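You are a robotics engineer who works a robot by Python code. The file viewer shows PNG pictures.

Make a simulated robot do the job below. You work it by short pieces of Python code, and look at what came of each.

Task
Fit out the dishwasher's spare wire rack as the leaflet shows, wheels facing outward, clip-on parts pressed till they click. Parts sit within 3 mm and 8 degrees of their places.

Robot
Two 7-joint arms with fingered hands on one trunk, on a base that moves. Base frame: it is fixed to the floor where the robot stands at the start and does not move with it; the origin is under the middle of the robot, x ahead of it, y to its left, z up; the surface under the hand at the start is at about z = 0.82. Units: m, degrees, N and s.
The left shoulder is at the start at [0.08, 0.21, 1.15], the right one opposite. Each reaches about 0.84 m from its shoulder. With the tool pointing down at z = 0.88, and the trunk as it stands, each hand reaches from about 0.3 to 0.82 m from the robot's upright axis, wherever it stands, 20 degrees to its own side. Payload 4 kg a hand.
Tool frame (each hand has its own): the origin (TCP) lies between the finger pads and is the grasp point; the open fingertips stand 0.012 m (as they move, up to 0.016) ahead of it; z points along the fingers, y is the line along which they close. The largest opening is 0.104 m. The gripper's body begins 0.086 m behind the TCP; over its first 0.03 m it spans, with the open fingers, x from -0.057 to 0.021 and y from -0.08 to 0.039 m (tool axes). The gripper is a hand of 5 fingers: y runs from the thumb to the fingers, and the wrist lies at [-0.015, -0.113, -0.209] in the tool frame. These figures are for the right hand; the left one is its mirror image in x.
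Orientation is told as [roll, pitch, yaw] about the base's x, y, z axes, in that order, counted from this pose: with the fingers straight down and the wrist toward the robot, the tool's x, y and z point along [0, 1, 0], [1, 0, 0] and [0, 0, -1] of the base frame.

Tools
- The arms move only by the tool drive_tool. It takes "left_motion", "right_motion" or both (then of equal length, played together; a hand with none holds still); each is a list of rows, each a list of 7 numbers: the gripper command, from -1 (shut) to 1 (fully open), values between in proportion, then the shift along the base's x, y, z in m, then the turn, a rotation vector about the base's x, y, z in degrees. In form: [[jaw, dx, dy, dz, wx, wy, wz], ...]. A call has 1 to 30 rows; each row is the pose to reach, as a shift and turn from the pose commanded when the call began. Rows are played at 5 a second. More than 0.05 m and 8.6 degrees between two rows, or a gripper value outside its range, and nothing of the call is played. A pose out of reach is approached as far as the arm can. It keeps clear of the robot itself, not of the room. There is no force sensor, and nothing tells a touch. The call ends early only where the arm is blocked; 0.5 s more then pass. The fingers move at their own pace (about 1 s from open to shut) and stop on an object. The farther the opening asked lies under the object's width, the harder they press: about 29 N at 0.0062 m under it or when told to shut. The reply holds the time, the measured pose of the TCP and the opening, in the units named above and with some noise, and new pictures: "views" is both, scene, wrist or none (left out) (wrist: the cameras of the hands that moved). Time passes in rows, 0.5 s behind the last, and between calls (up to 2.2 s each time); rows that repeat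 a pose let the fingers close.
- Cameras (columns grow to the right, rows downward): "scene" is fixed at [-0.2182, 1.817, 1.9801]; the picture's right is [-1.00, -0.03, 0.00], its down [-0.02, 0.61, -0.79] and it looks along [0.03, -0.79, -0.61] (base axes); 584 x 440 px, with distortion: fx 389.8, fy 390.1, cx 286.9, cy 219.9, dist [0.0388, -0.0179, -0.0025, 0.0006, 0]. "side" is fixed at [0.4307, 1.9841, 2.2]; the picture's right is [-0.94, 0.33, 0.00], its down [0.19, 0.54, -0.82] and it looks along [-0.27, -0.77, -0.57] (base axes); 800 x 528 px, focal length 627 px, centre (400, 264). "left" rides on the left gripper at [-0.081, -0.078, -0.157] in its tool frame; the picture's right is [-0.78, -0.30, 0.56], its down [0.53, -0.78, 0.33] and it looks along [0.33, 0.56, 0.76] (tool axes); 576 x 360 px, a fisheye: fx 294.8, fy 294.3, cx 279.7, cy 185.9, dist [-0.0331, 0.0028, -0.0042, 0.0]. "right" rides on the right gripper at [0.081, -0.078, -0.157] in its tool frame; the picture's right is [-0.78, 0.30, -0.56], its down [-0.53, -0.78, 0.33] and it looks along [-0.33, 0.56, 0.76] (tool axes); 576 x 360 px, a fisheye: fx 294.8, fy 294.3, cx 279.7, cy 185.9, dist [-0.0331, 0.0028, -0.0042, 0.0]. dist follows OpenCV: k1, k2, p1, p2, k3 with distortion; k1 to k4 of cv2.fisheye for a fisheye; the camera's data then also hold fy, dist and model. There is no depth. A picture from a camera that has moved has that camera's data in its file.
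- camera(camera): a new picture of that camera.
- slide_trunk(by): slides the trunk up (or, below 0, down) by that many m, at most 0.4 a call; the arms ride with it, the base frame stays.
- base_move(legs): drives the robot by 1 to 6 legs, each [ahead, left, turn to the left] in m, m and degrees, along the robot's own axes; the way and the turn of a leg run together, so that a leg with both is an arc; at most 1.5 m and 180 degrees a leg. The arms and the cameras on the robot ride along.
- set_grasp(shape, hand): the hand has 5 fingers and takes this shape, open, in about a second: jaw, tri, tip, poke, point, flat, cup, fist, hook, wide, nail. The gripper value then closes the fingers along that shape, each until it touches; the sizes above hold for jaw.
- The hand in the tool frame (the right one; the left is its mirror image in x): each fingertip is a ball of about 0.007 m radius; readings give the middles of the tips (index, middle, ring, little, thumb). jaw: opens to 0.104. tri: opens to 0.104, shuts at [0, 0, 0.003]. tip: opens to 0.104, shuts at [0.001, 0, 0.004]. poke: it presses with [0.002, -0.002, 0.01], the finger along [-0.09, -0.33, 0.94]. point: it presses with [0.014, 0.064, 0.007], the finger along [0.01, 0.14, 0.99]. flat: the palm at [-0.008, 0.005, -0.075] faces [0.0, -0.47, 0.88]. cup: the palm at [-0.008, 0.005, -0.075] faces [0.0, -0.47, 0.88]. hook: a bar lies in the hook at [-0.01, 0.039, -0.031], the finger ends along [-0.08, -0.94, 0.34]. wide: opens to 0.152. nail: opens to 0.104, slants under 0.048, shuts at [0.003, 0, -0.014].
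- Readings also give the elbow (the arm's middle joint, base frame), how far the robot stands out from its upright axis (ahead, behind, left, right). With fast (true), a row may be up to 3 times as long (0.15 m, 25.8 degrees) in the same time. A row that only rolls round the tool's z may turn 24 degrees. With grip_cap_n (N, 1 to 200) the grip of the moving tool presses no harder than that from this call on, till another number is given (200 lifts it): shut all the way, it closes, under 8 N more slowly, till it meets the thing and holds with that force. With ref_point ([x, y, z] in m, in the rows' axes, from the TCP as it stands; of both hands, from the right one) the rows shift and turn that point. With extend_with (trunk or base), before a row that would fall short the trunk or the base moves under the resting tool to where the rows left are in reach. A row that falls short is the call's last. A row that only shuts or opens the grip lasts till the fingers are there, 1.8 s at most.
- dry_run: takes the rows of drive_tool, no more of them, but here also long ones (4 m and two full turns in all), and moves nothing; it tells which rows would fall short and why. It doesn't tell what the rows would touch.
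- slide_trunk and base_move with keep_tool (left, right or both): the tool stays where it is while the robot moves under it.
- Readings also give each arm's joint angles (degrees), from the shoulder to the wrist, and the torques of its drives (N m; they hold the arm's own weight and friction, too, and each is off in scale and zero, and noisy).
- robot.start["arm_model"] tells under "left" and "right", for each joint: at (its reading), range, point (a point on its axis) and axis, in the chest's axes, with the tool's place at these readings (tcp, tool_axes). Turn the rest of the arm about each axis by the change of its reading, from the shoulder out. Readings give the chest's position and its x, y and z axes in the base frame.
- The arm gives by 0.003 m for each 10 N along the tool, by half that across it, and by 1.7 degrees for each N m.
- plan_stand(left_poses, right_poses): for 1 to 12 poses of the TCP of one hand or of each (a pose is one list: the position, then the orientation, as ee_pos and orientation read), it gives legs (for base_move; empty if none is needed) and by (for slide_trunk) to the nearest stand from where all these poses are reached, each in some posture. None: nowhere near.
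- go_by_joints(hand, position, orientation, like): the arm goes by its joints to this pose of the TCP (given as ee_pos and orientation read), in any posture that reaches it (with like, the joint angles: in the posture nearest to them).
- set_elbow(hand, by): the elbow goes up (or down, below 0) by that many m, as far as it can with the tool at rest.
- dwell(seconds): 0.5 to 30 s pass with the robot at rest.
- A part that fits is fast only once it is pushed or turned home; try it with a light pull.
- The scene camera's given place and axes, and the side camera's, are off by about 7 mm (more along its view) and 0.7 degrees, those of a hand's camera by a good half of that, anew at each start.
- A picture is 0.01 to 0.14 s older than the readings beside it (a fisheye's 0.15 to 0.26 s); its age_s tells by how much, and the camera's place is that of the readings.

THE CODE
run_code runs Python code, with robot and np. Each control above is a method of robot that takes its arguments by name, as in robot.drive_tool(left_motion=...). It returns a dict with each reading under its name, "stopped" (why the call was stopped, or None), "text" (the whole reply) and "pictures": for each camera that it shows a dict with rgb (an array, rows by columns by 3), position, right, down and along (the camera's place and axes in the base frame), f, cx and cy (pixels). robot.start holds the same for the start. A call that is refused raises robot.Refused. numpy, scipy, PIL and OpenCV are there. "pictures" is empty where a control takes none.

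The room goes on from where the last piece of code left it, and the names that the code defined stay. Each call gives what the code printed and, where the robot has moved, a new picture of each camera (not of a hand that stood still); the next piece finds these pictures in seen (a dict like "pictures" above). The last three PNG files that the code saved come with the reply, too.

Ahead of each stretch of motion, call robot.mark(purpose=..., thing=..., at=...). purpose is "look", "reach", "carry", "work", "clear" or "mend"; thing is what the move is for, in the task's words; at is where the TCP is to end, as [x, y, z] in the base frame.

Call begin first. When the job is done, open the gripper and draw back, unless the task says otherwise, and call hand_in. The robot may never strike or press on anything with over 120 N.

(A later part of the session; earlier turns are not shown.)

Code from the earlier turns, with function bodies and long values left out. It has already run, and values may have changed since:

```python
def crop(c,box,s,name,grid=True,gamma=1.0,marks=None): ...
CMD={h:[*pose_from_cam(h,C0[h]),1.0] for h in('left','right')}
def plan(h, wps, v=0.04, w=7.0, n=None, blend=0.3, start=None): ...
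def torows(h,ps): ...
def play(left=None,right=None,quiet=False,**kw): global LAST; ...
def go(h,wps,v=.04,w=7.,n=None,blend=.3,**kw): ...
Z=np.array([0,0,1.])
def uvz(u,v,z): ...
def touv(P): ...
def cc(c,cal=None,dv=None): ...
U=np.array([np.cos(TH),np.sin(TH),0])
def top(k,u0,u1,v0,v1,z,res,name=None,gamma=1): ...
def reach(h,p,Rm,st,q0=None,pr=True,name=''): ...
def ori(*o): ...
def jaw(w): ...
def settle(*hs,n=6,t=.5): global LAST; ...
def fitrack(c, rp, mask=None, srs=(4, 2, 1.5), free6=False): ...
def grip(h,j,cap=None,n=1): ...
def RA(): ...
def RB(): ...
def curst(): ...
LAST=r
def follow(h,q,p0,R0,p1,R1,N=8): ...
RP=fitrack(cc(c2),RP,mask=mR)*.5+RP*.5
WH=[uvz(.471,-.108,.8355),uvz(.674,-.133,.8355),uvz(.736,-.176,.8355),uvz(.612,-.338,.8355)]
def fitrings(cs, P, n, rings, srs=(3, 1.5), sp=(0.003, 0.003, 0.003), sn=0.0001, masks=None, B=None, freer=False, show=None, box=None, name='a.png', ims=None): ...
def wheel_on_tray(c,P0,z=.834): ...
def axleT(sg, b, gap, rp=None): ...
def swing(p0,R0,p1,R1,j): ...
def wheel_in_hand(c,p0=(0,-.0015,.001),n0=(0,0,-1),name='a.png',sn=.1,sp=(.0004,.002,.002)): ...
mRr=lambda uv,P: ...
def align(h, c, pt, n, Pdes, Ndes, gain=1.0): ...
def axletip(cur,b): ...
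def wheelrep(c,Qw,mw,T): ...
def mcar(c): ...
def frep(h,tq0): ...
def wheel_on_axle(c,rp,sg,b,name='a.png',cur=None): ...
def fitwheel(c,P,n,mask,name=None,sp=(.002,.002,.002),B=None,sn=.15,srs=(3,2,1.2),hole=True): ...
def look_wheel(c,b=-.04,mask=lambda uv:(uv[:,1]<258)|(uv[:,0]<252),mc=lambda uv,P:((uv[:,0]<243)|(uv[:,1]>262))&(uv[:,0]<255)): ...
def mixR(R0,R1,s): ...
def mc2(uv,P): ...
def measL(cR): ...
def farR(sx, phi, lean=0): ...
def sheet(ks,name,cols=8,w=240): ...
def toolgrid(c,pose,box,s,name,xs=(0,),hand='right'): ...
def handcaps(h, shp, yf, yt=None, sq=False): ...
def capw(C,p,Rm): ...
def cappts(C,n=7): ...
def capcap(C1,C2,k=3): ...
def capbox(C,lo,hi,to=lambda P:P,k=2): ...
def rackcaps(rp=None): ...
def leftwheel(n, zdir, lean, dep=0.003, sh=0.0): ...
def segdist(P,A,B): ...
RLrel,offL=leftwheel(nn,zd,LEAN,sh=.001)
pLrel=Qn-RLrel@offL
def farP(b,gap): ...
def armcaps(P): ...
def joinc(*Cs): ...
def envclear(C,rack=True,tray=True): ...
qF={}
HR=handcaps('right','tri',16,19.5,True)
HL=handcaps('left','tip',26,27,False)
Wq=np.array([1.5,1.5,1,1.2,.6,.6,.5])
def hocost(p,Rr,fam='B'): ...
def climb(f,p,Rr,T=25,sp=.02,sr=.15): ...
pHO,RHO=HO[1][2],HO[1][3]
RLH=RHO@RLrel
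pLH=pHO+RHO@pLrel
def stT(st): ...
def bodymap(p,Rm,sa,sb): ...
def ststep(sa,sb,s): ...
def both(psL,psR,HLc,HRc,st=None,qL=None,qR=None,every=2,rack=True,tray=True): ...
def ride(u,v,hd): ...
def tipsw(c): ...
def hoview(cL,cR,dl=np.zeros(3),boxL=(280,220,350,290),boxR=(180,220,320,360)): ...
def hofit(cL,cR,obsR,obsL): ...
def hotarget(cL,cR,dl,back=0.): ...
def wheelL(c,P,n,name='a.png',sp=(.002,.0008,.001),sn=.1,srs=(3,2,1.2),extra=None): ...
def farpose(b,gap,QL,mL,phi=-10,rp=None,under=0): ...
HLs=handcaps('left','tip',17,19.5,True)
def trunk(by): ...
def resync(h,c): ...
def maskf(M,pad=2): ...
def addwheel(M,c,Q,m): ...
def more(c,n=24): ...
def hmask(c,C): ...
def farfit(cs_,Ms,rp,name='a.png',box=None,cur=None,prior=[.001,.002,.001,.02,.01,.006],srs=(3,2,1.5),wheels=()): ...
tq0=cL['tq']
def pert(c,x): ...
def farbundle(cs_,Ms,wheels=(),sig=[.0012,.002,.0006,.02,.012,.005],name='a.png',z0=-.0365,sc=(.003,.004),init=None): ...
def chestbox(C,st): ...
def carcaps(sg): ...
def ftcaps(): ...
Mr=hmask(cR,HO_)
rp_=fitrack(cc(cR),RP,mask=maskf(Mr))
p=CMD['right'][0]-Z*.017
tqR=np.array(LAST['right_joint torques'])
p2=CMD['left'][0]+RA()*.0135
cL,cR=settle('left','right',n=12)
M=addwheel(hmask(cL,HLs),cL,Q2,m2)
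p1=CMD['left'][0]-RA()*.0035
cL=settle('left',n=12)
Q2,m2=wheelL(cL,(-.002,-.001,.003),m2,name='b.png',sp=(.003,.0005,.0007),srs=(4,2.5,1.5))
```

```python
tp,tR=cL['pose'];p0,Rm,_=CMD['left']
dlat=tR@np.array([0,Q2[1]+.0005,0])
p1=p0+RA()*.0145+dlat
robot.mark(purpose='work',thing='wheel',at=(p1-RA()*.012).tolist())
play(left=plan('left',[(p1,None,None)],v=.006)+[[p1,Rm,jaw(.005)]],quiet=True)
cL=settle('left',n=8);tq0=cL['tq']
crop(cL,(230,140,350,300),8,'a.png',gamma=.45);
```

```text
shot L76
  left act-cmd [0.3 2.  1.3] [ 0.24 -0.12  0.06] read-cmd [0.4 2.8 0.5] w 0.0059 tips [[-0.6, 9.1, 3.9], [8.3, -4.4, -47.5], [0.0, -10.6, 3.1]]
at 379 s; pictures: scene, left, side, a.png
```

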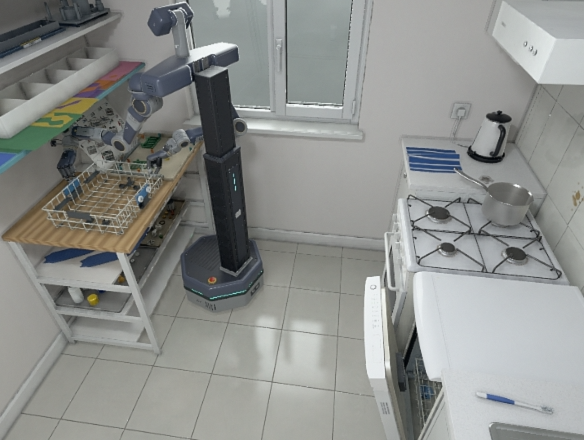

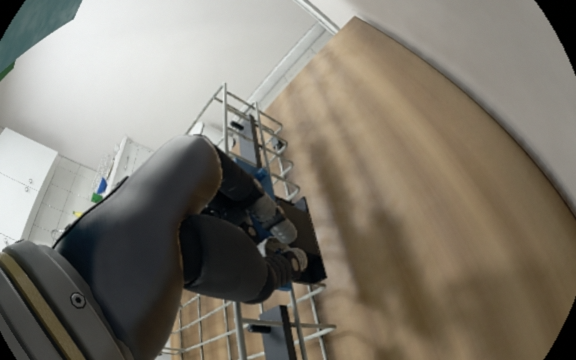

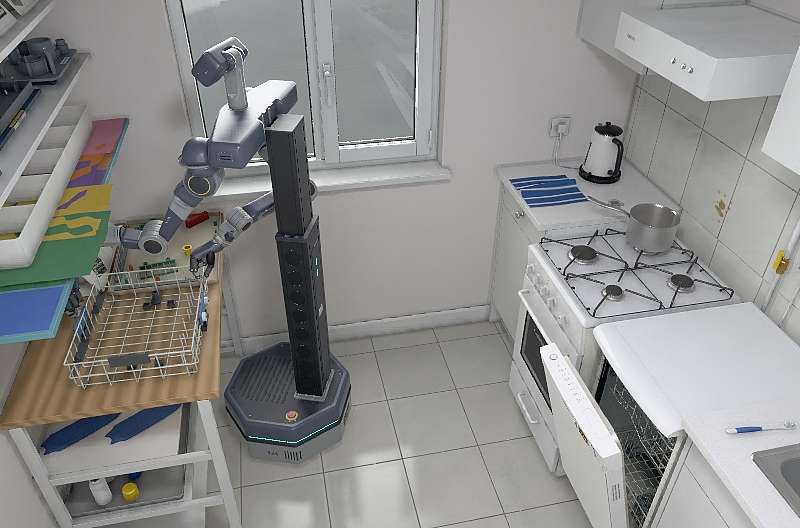

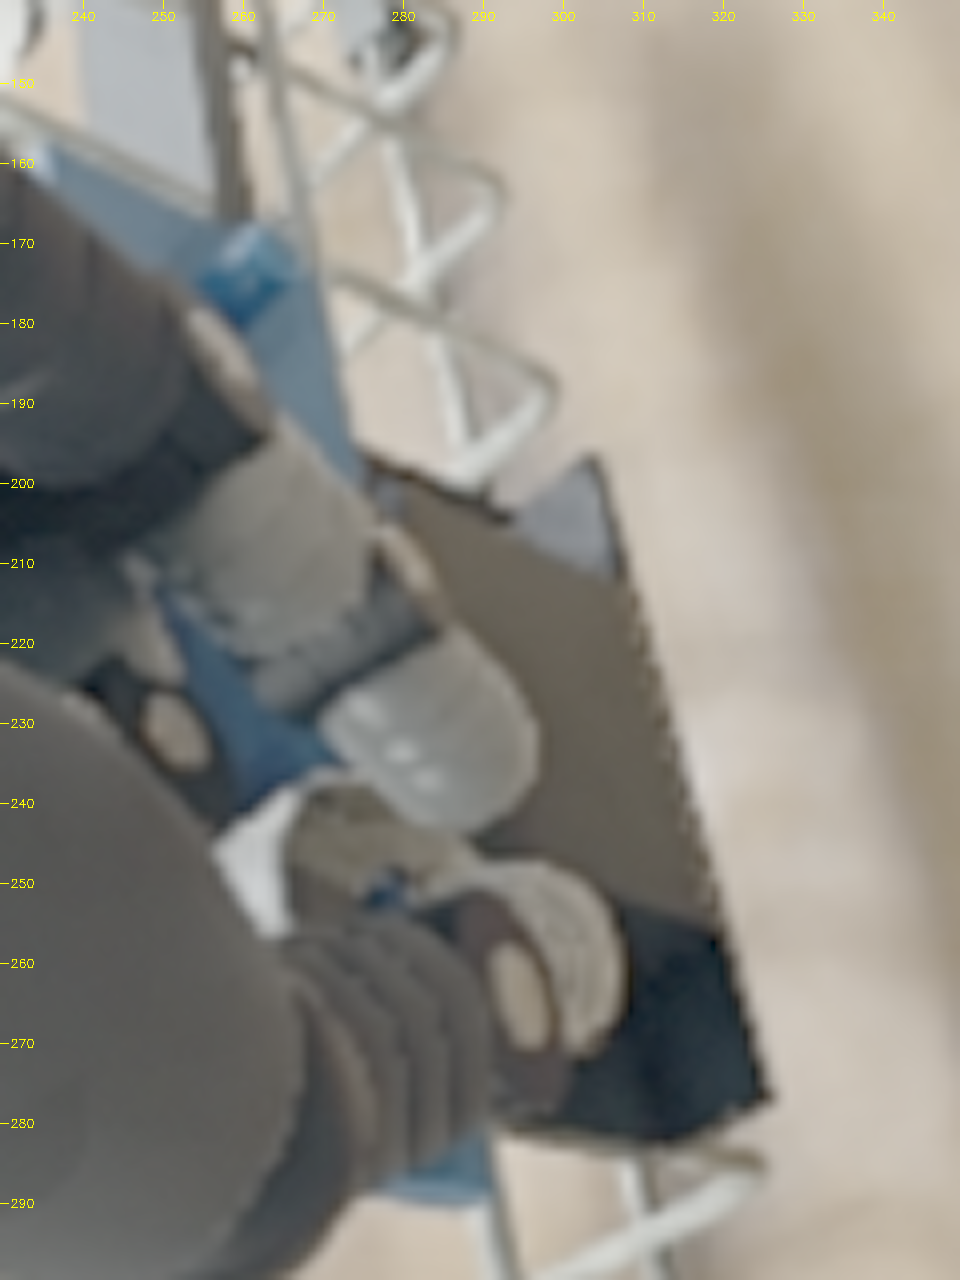

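```python
pFace=CMD['left'][0].copy()
go('left',[(pFace-RA()*.017,None,None)],v=.005);frep('left',tq0);frep('right',tqR);print(np.array(LAST['left_fingertips'])[[0,4]]*1e3)
cL=settle('left',n=8)
crop(cL,(230,140,350,300),8,'a.png',gamma=.45);
```

```text
left t 380.6 pos [0.8802, 0.1998, 0.9164] [11.0, -10.1, 80.8] err mm [5.4 1.3 3.4] deg [-0.  -0.9 -0.5] w 0.0019 q [7.0, 41.3, 7.4, 49.1, -51.7, -103.6, 87.9]
  F(a,b,z) [12.3 -0.   2.5] err [5.1 2.2 3.4] w 0.0019
  F(a,b,z) [-5.6 -0.4 -2.5] err [-1.8  0.6 -4.4] w 0.0001
[[ -1.9   8.2   2.9]
 [ -1.2 -10.9   3.4]]
shot L77
  left act-cmd [6.5 1.4 2.7] [ 0.14 -0.83 -0.55] read-cmd [5.1 0.2 2. ] w 0.0057 tips [[-1.1, 8.8, 4.0], [8.3, -4.4, -47.5], [-1.4, -10.4, 2.5]]
at 381 s; pictures: scene, left, side, a.png
```

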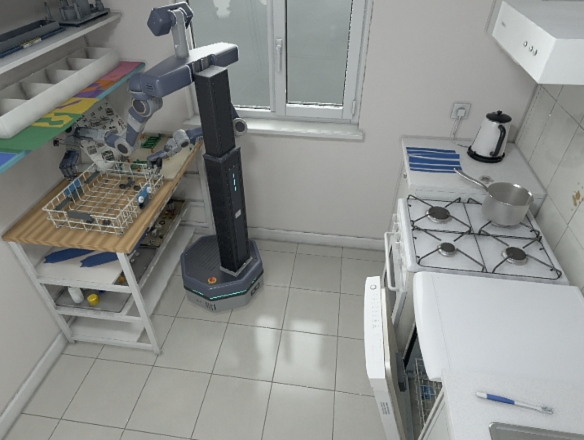

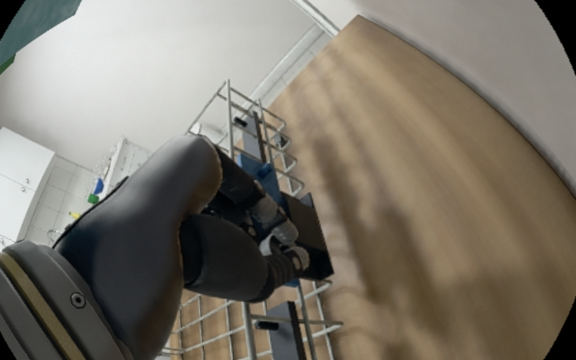

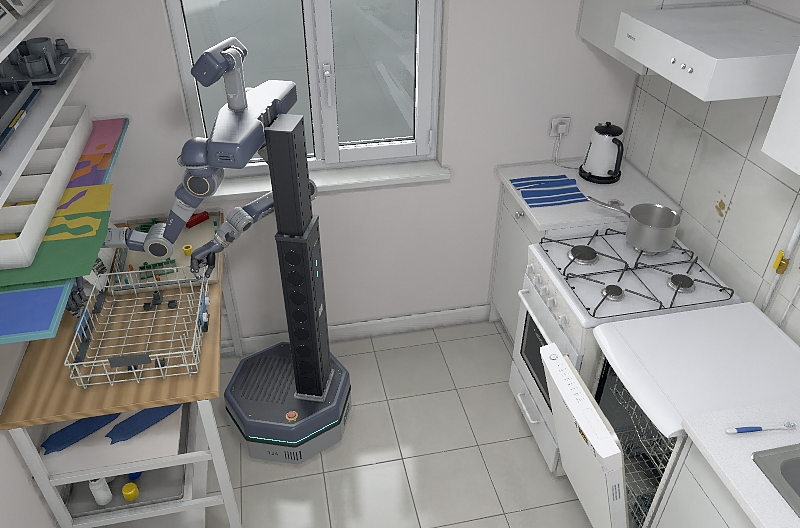

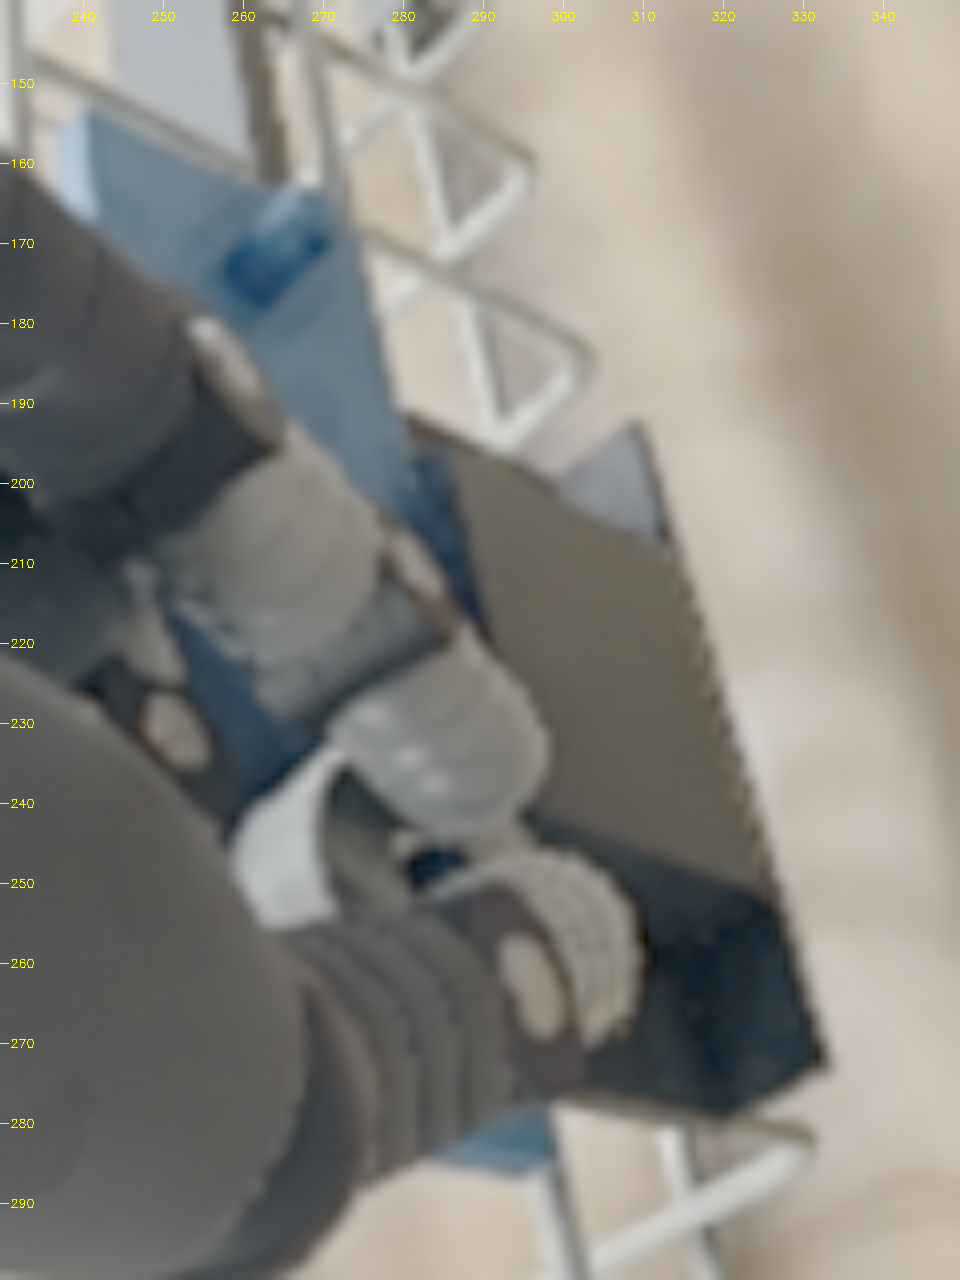

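```python
go('left',[(pFace-RA()*.022-Z*.001,None,None)],v=.005);frep('left',tq0);frep('right',tqR)
p1=pFace-RA()*.007;Rm=CMD['left'][1]
play(left=plan('left',[(p1,None,None)],v=.008)+[[p1,Rm,jaw(.034)]],quiet=True)
cL=settle('left',n=12);Q2,m2=wheelL(cL,(.005,-.001,.003),m2,name='b.png',sp=(.003,.001,.001),srs=(5,2.5,1.5))
print('depth',((Q2-cL['tips'][[0,4]])@m2*1e3).round(1))
crop(cL,(230,140,350,300),8,'a.png',gamma=.45);
```

```text
left t 382.0 pos [0.8762, 0.1979, 0.9152] [10.7, -10.2, 80.7] err mm [ 6.3 -1.5  3.2] deg [ 0.  -1.2 -0.7] w 0.0051 q [6.8, 40.3, 7.4, 50.7, -51.6, -103.8, 87.7]
  F(a,b,z) [16.1 -0.1  2.5] err [ 6.5 -0.3  3.2] w 0.0051
  F(a,b,z) [-10.   -1.   -1.6] err [-4.6  2.6 -3.9] w 0.0001
shot L78
  left act-cmd [-0.1  1.8 -0.1] [ 0.26 -0.01  0.15] read-cmd [-1.   1.7  0.2] w 0.0355 tips [[-0.6, 23.1, 3.8], [8.3, -4.4, -47.5], [-0.4, -25.9, 2.9]]
wheel [72, 32, 20] med 0.22 [ 8.5 -0.2  5. ] [-0.978 -0.046 -0.204] sd [0.4 0.4 0.8 7.5 7.9] tips [[-0.6, 23.1, 3.8], [-0.4, -25.9, 2.9]]
depth [ -8.1 -10.3]
at 384 s; pictures: scene, left, side, b.png, a.png
```

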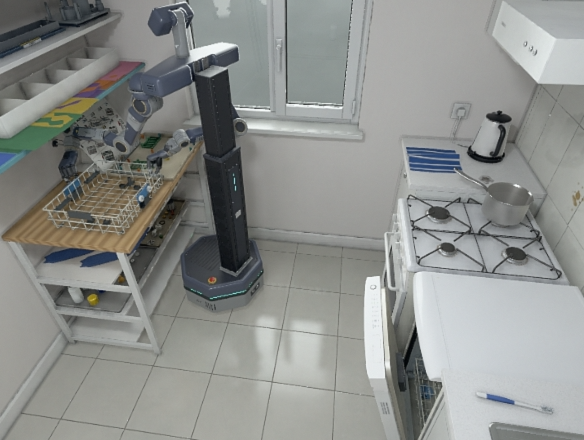

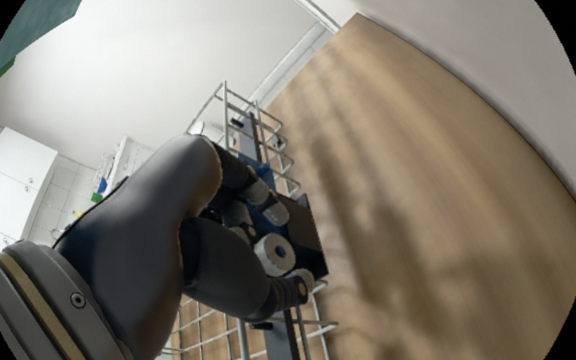

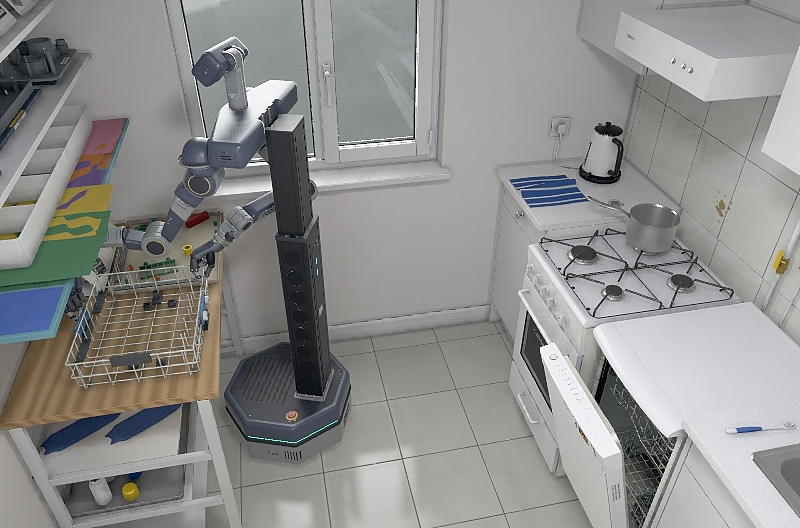

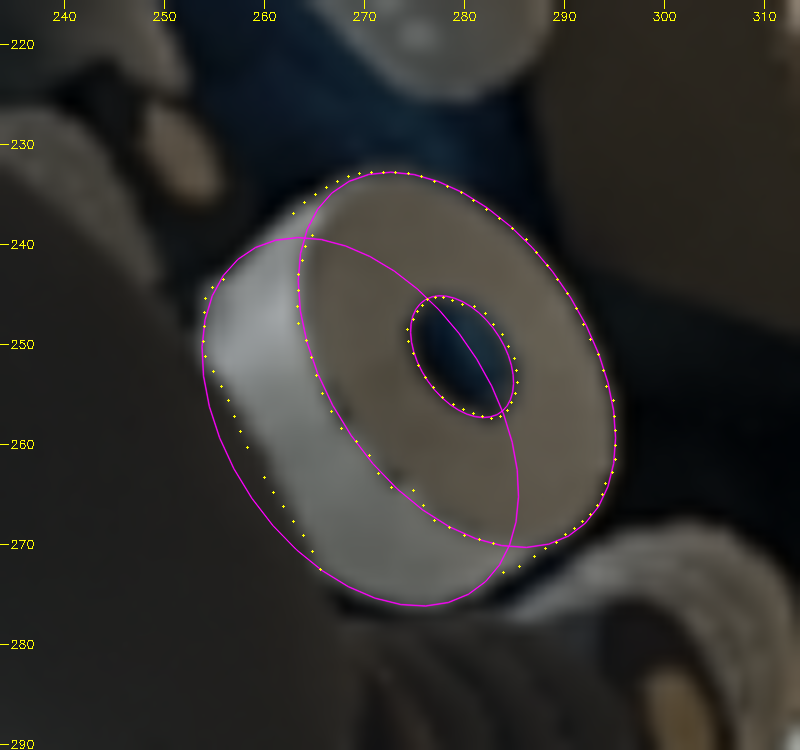

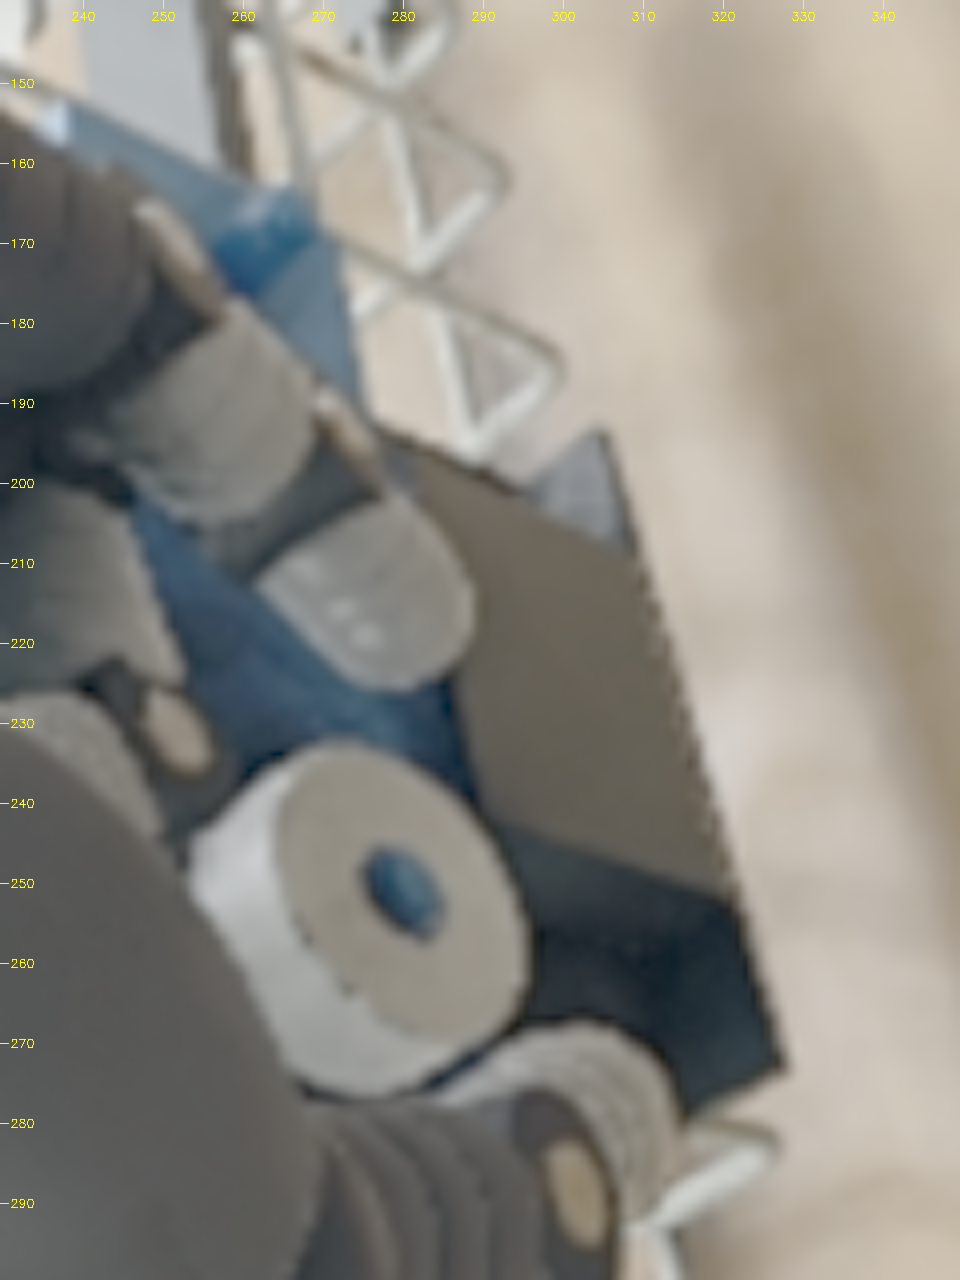

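```python
p1=CMD['left'][0]-RA()*.0115;Rm=CMD['left'][1]
robot.mark(purpose='work',thing='wheel',at=p1.tolist())
play(left=plan('left',[(p1,None,None)],v=.006)+[[p1,Rm,-1]],grip_cap_n=12);tq0=np.array(LAST['left_joint torques']);print(np.array(LAST['left_fingertips'])[[0,4]]*1e3)
go('left',[(p1+RA()*.005,None,None)],v=.004);frep('left',tq0)
cL=settle('left',n=8);crop(cL,(230,140,350,300),8,'a.png',gamma=.45);
```

```text
left t 386.3 pos [0.8731, 0.2006, 0.9144] [11.8, -10.2, 81.2] err mm [-0.2  1.8  1.4] deg [ 0.2 -0.1  0. ] w 0.023 q [7.0, 40.9, 7.5, 49.1, -51.6, -104.3, 87.9]
[[  0.4  18.6   3.7]
 [  0.3 -19.    3.5]]
left t 387.0 pos [0.8773, 0.1996, 0.9138] [11.9, -10.2, 81.3] err mm [-0.9  1.7  0.8] deg [ 0.2 -0.   0.1] w 0.0217 q [7.2, 41.9, 7.5, 47.4, -51.6, -103.9, 88.3]
  F(a,b,z) [-2.4 -0.3  0.1] err [-1.2  1.5  0.8] w 0.0217
shot L79
  left act-cmd [-1.3  1.7  0.5] [ 0.16 -0.01  0.21] read-cmd [-0.8  1.6  0.9] w 0.0217 tips [[0.4, 18.6, 3.7], [8.6, -2.7, -59.2], [0.3, -19.0, 3.5]]
at 388 s; pictures: scene, left, side, a.png
```

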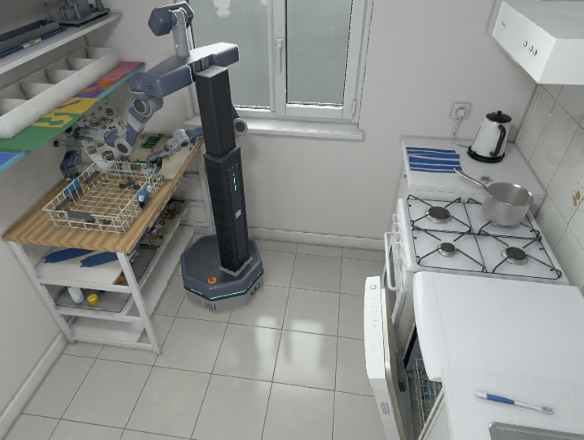

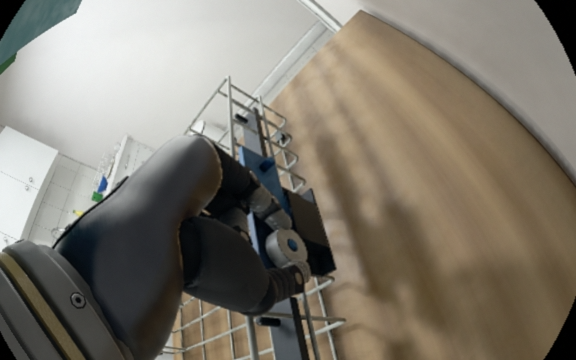

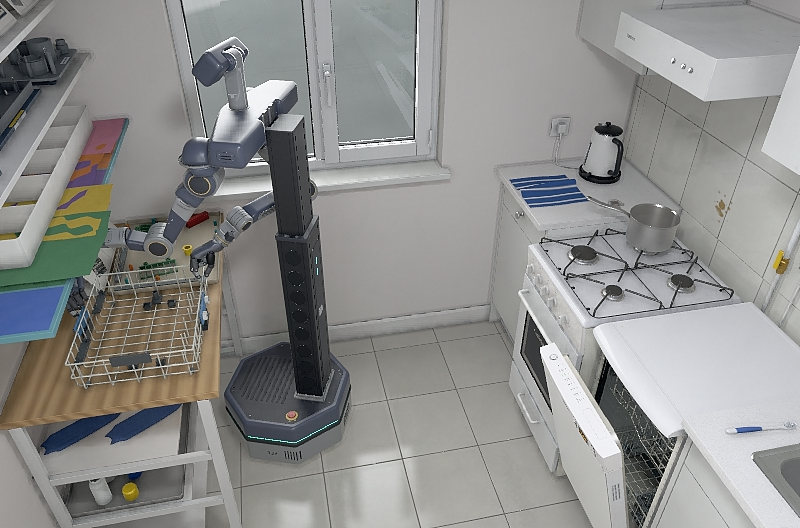

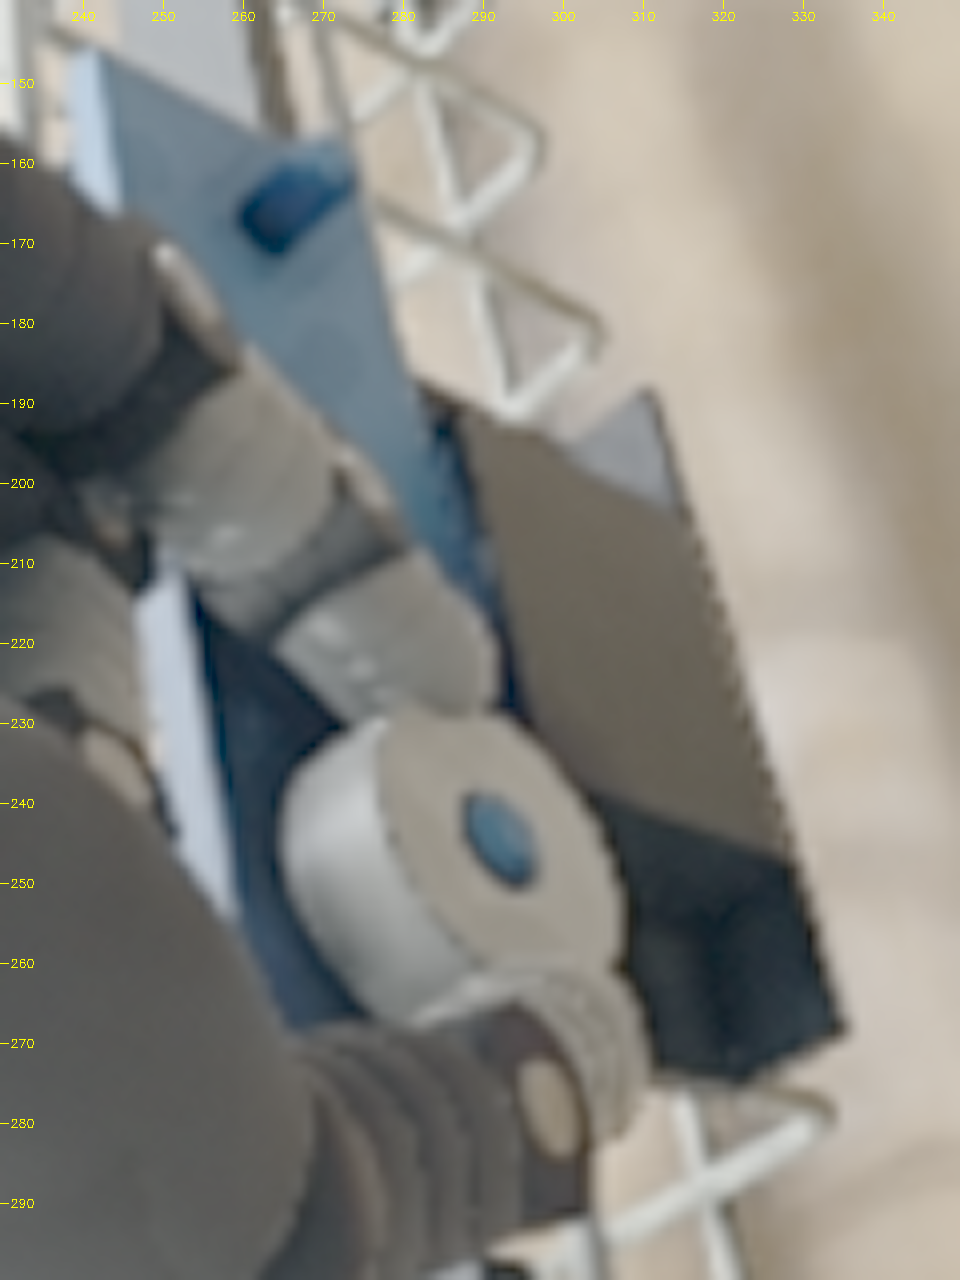

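```python
st=curst()
top('R0',.42,.84,-.47,-.1,.834,.0004,'a.png',gamma=.8)
qR=np.array(LAST['right_joint angles']);qL=np.array(LAST['left_joint angles'])
for ps_ in(-50,-30,-10,10):
    Rm=ori(0,0,ps_);q,e,P=reach('right',WH[3],Rm,st,q0=[20,20,-20,90,10,-80,10]);print('   ',envclear(joinc(armcaps(P),capw(HR,WH[3],Rm)),tray=False))
qP,e,P=reach('right',WH[3]+Z*.05,ori(0,0,-20),st,q0=[20,20,-20,90,10,-80,10])
qF['B']=qL
def hocost2(p,Rr):
    Rl=Rr@RLrel;pl=p+Rr@pLrel
    e0=envclear(joinc(capw(HR,p,Rr),capw(HL,pl,Rl)))[0]
    mr,qr,Pr=follow('right',qP,WH[3]+Z*.05,ori(0,0,-20),p,Rr,4);ml,ql,Pl=follow('left',qL,CMD['left'][0]+Z*.05,CMD['left'][1],pl,Rl,5)
    cl=min(capcap(armcaps(Pl),joinc(armcaps(Pr),capw(HR,p,Rr)),1)[0][2],capcap(armcaps(Pr),capw(HL,pl,Rl),1)[0][2]);ec=envclear(joinc(armcaps(Pl),armcaps(Pr)))[0]
    c=(np.abs(qr-qP)*Wq).sum()+(np.abs(ql-qL)*Wq).sum()+8*(max(0,22-mr)+max(0,22-ml))+5*(max(0,45-cl)+max(0,45-ec)+max(0,40-e0))
    return c,(round(mr),round(ml),cl,ec,e0,qr.round(0),ql.round(0),touv(Pr[3]).round(2),touv(Pl[3]).round(2))
print(hocost2(pHO,RHO));print(hocost2(pHO+U*.015+Z*.0,RHO))
```

```text
right err 0.0 margin 56 [ 18.   7. -21.  84. -18. -59.  36.] elbow [ 0.25 -0.16  1.02] wrist [ 0.53 -0.26  1.04]
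    (4, 'table')
 right err 0.0 margin 61 [ 25.   6. -20.  85.   0. -54.   3.] elbow [ 0.24 -0.16  1.02] wrist [ 0.51 -0.29  1.04]
    (4, 'table')
 right err 0.0 margin 58 [ 30.   8. -19.  83.  19. -57. -28.] elbow [ 0.25 -0.17  1.02] wrist [ 0.5  -0.33  1.04]
    (4, 'table')
 right err 0.0 margin 50 [ 36.  14. -22.  76.  34. -65. -53.] elbow [ 0.26 -0.2   1.03] wrist [ 0.5  -0.37  1.04]
    (4, 'table')
 right err 0.0 margin 51 [ 28.   8. -20.  92.  10. -64. -11.] elbow [ 0.25 -0.17  1.02] wrist [ 0.5  -0.31  1.09]
(np.float64(559.2585379189504), (31, 12, 33.6, 65, 40, array([  1.,  21., -33.,  90.,  50., -69.,  54.]), array([-45., -12., -10., 105., -89., -91., 104.]), array([ 0.32, -0.19,  1.03]), array([0.37, 0.32, 1.03])))
(np.float64(577.9125188207062), (32, 12, 34.7, 63, 36, array([ -1.,  24., -32.,  87.,  51., -68.,  54.]), array([-46., -11.,  -6., 105., -87., -88., 103.]), array([ 0.33, -0.19,  1.04]), array([0.37, 0.32, 1.03])))
at 388 s; pictures: a.png
```

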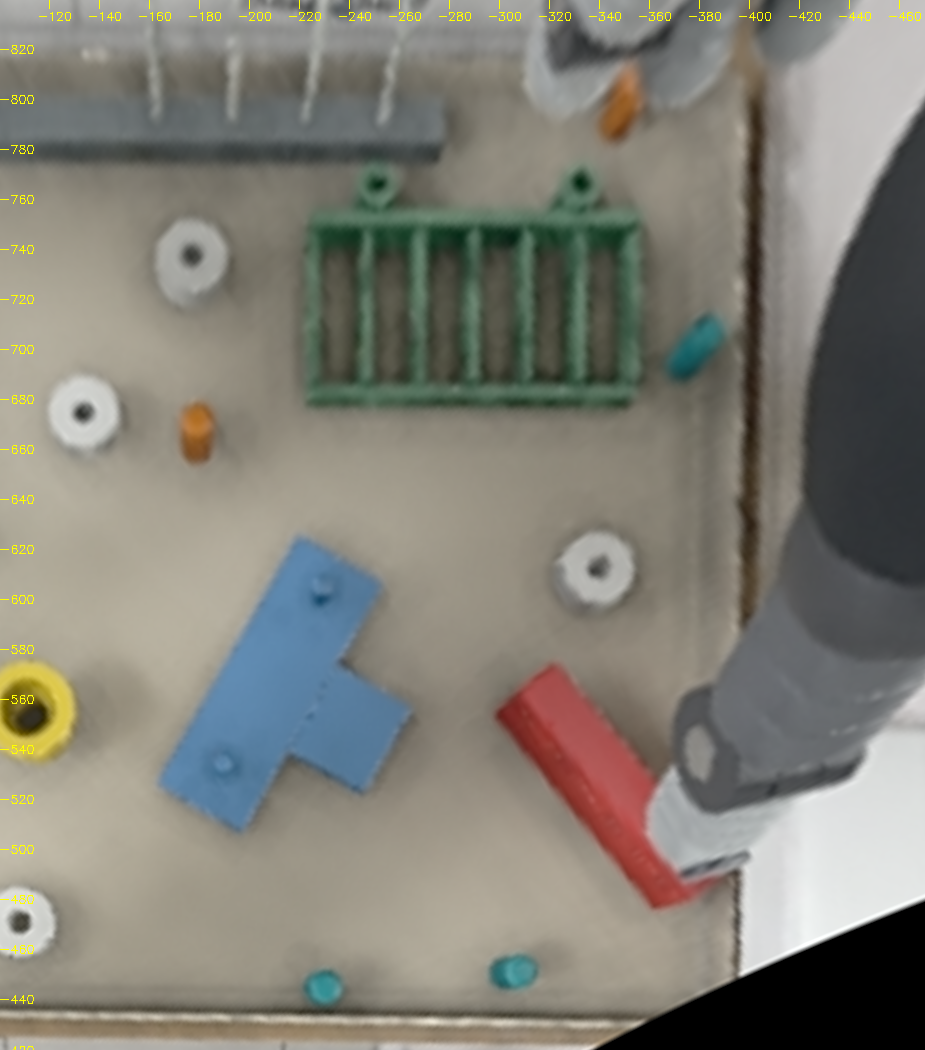

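```python
pl0,Rl0,_=CMD['left'];pr0,Rr0,_=CMD['right'];RW=ori(0,0,-50);W4=uvz(.612,-.339,.834)
psR=plan('right',[(pr0+Z*.03-RB()*.012,None,None,.015),(uvz(.47,.03,.985),mixR(Rr0,RW,.15),None),(uvz(.585,-.30,.93),mixR(Rr0,RW,.9),jaw(.038)),(W4+Z*.042,RW,None,.02)],v=.042,w=7,start=[pr0,Rr0,jaw(.026)])
pLpre=pLH-RLH[:,2]*.045
psL=plan('left',[(pl0+Z*.05+RA()*.002,None,None,.012),(uvz(.80,.23,1.015),mixR(Rl0,RLH,.4),None),(uvz(.68,.10,1.045),mixR(Rl0,RLH,.9),None),(pLpre,RLH,jaw(.04))],v=.03,w=7,start=[pl0-RA()*.002,Rl0,jaw(.036)])
print(len(psL),len(psR))
oL,oR=both(psL,psR,handcaps('left','tip',26),handcaps('right','tri',24),tray=False)
N=max(len(psL),len(psR));pad=lambda ps,N:list(ps)+[ps[-1]]*(N-len(ps))
print(robot.dry_run(left_motion=torows('left',pad(psL,N)),right_motion=torows('right',pad(psR,N)))['text'])
```

```text
20 21
0 L [   3.   43.   16.   47.  -57. -102.   87.] 13 (-10, 'rack') R [ 17. -32. -87.  97. -59. -50.  61.] 34 (-7, 'rack') ('elbow', 'palm', 41.2)
2 L [ -4.  46.  32.  50. -70. -99.  82.] 16 (-8, 'rack') R [ 16. -30. -88. 103. -56. -55.  59.] 36 (1, 'rack') ('elbow', 'palm', 38.5)
4 L [-11.  49.  47.  54. -82. -96.  77.] 19 (-1, 'rack') R [ -2. -26. -70. 115. -49. -61.  56.] 32 (13, 'rack') ('elbow', 'palm', 33.5)
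6 L [-26.  46.  58.  70. -87. -88.  71.] 27 (19, 'rack') R [-16. -30. -47. 127. -41. -60.  49.] 20 (77, 'rack') ('elbow', 'palm', -3.6)
8 L [-44.  40.  66.  87. -86. -80.  67.] 35 (36, 'shelf') R [-18. -31. -30. 131. -29. -61.  41.] 16 (142, 'table') ('upper', 'cam', 7.4)
10 L [-64.  29.  71. 100. -81. -77.  68.] 38 (40, 'shelf') R [-13. -25. -19. 130. -19. -65.  34.] 17 (131, 'table') ('fore', 'cam', 58.2)
12 L [-83.   7.  65. 109. -71. -90.  79.] 24 (50, 'rack') R [ -7. -16. -11. 124. -13. -70.  29.] 23 (119, 'table') ('fore', 'cam', 97.6)
14 L [-68.  -7.  29. 113. -72. -98.  90.] 17 (46, 'rack') R [ -2.  -5.  -5. 115. -12. -74.  26.] 32 (106, 'table') ('cam', 'cam', 107.2)
16 L [-57. -11.   4. 113. -82. -97.  96.] 18 (56, 'rack') R [  1.   3.  -3. 104. -14. -73.  27.] 42 (88, 'table') ('cam', 'cam', 129.2)
18 L [-48. -12. -15. 111. -90. -99.  98.] 16 (61, 'rack') R [  1.   6.  -2.  95. -17. -68.  29.] 47 (59, 'table') ('cam', 'fore', 117.3)
20 L [-36. -13. -26. 110. -93. -97.  99.] 18 (72, 'rack') R [  1.   8.  -1.  91. -18. -66.  31.] 49 (45, 'table') ('cam', 'fore', 117.6)
every row is in reach
left fingertips at the last pose, as now bent (base frame): [[0.648, 0.0, 1.063], [0.585, 0.006, 1.085], [0.577, 0.023, 1.082], [0.57, 0.033, 1.081], [0.625, -0.011, 1.037]]
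right fingertips at the last pose, as now bent (base frame): [[0.579, -0.401, 0.872], [0.563, -0.409, 0.874], [0.548, -0.414, 0.941], [0.538, -0.42, 0.946], [0.567, -0.399, 0.873]]
at 388 s; pictures: scene, side
```

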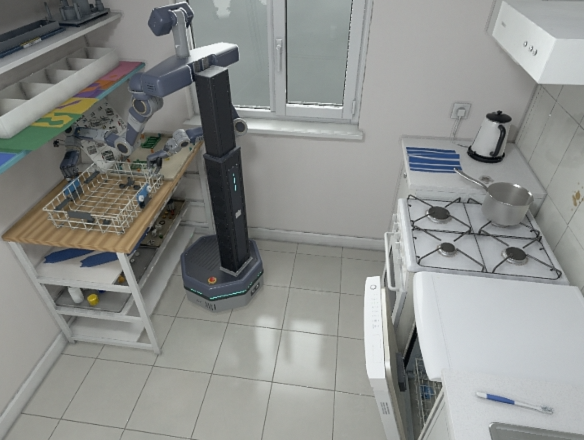

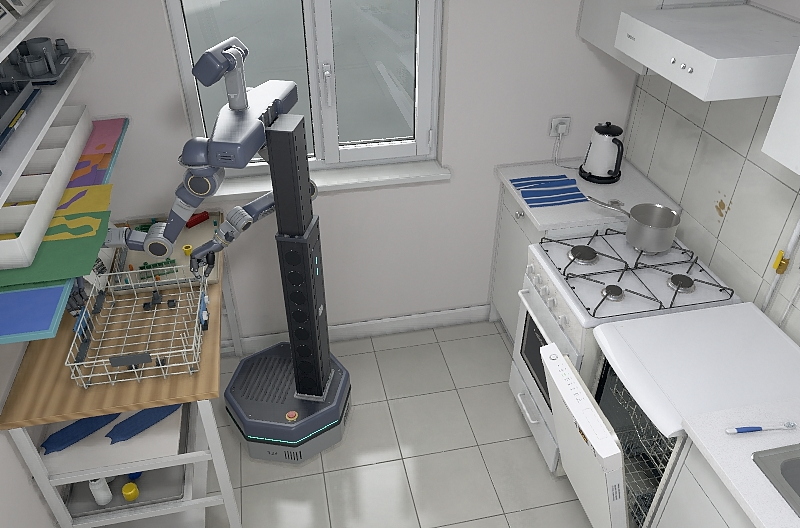

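```python
psL=plan('left',[(pl0+Z*.05+RA()*.002,None,None,.012),(uvz(.80,.23,1.015),mixR(Rl0,RLH,.4),None),(uvz(.68,.10,1.045),mixR(Rl0,RLH,.9),None),(pLpre,RLH,jaw(.04))],v=.035,w=7.5,start=[pl0,Rl0,jaw(.036)])
psL=[[pl0,Rl0,jaw(.036)]]*5+psL;print(len(psL))
robot.mark(purpose='clear',thing='wheel',at=pLpre.tolist())
play(left=[[pl0,Rl0,jaw(.036)]],right=[[pr0,Rr0,jaw(.026)]],grip_cap_n=200,quiet=True);print(LAST['left_grip_width'],LAST['right_grip_width'])
robot.mark(purpose='reach',thing='wheel',at=W4.tolist())
r=play(left=psL,right=psR)
cL,cR=settle('left','right');tq0=cR['tq'];Q,d=wheel_on_tray(cR,W4);print(touv(Q))
crop(cR,(130,80,400,360),4,'a.png',gamma=.8);
```

```text
24
0.0348 0.0252
left t 395.0 pos [0.6358, -0.0042, 1.0518] [-24.6, -46.4, 26.8] err mm [ 2.   1.8 -0. ] deg [ 0.   0.2 -0.2] w 0.039 q [-28.3, -15.5, -31.2, 111.4, -94.8, -93.7, 99.1]
right t 395.0 pos [0.57, -0.4029, 0.8752] [0.1, -0.1, -55.9] err mm [-1.8  0.3 -0.8] deg [-0.  -0.1  0.3] w 0.0354 q [10.8, 6.7, -12.2, 92.0, -17.1, -66.1, 31.8]
shot L80
  left act-cmd [ 2.3  2.1 -0.5] [ 0.11  0.18 -0.07] read-cmd [ 2.   1.8 -0. ] w 0.039 tips [[0.0, 26.9, 3.9], [8.4, -3.1, -47.2], [-0.5, -27.8, 2.8]]
shot R84
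  right act-cmd [-0.7  0.1 -1.8] [ 0.01 -0.22  0.22] read-cmd [-1.8  0.3 -0.8] w 0.0354 tips [[9.2, 25.5, 4.8], [-8.6, 25.2, 4.3], [0.1, -26.7, 3.1]]
rings n [48, 48] med 0.20 d [-1.7  1.   0. ] tilt [ 0. -0.] r [np.float64(13.92), np.float64(4.52)]
wheel in tool [-0.5 -1.4 40.1]
[ 0.61021727 -0.33813784  0.83404329]
at 395 s; pictures: scene, right, left, side, a.png
```

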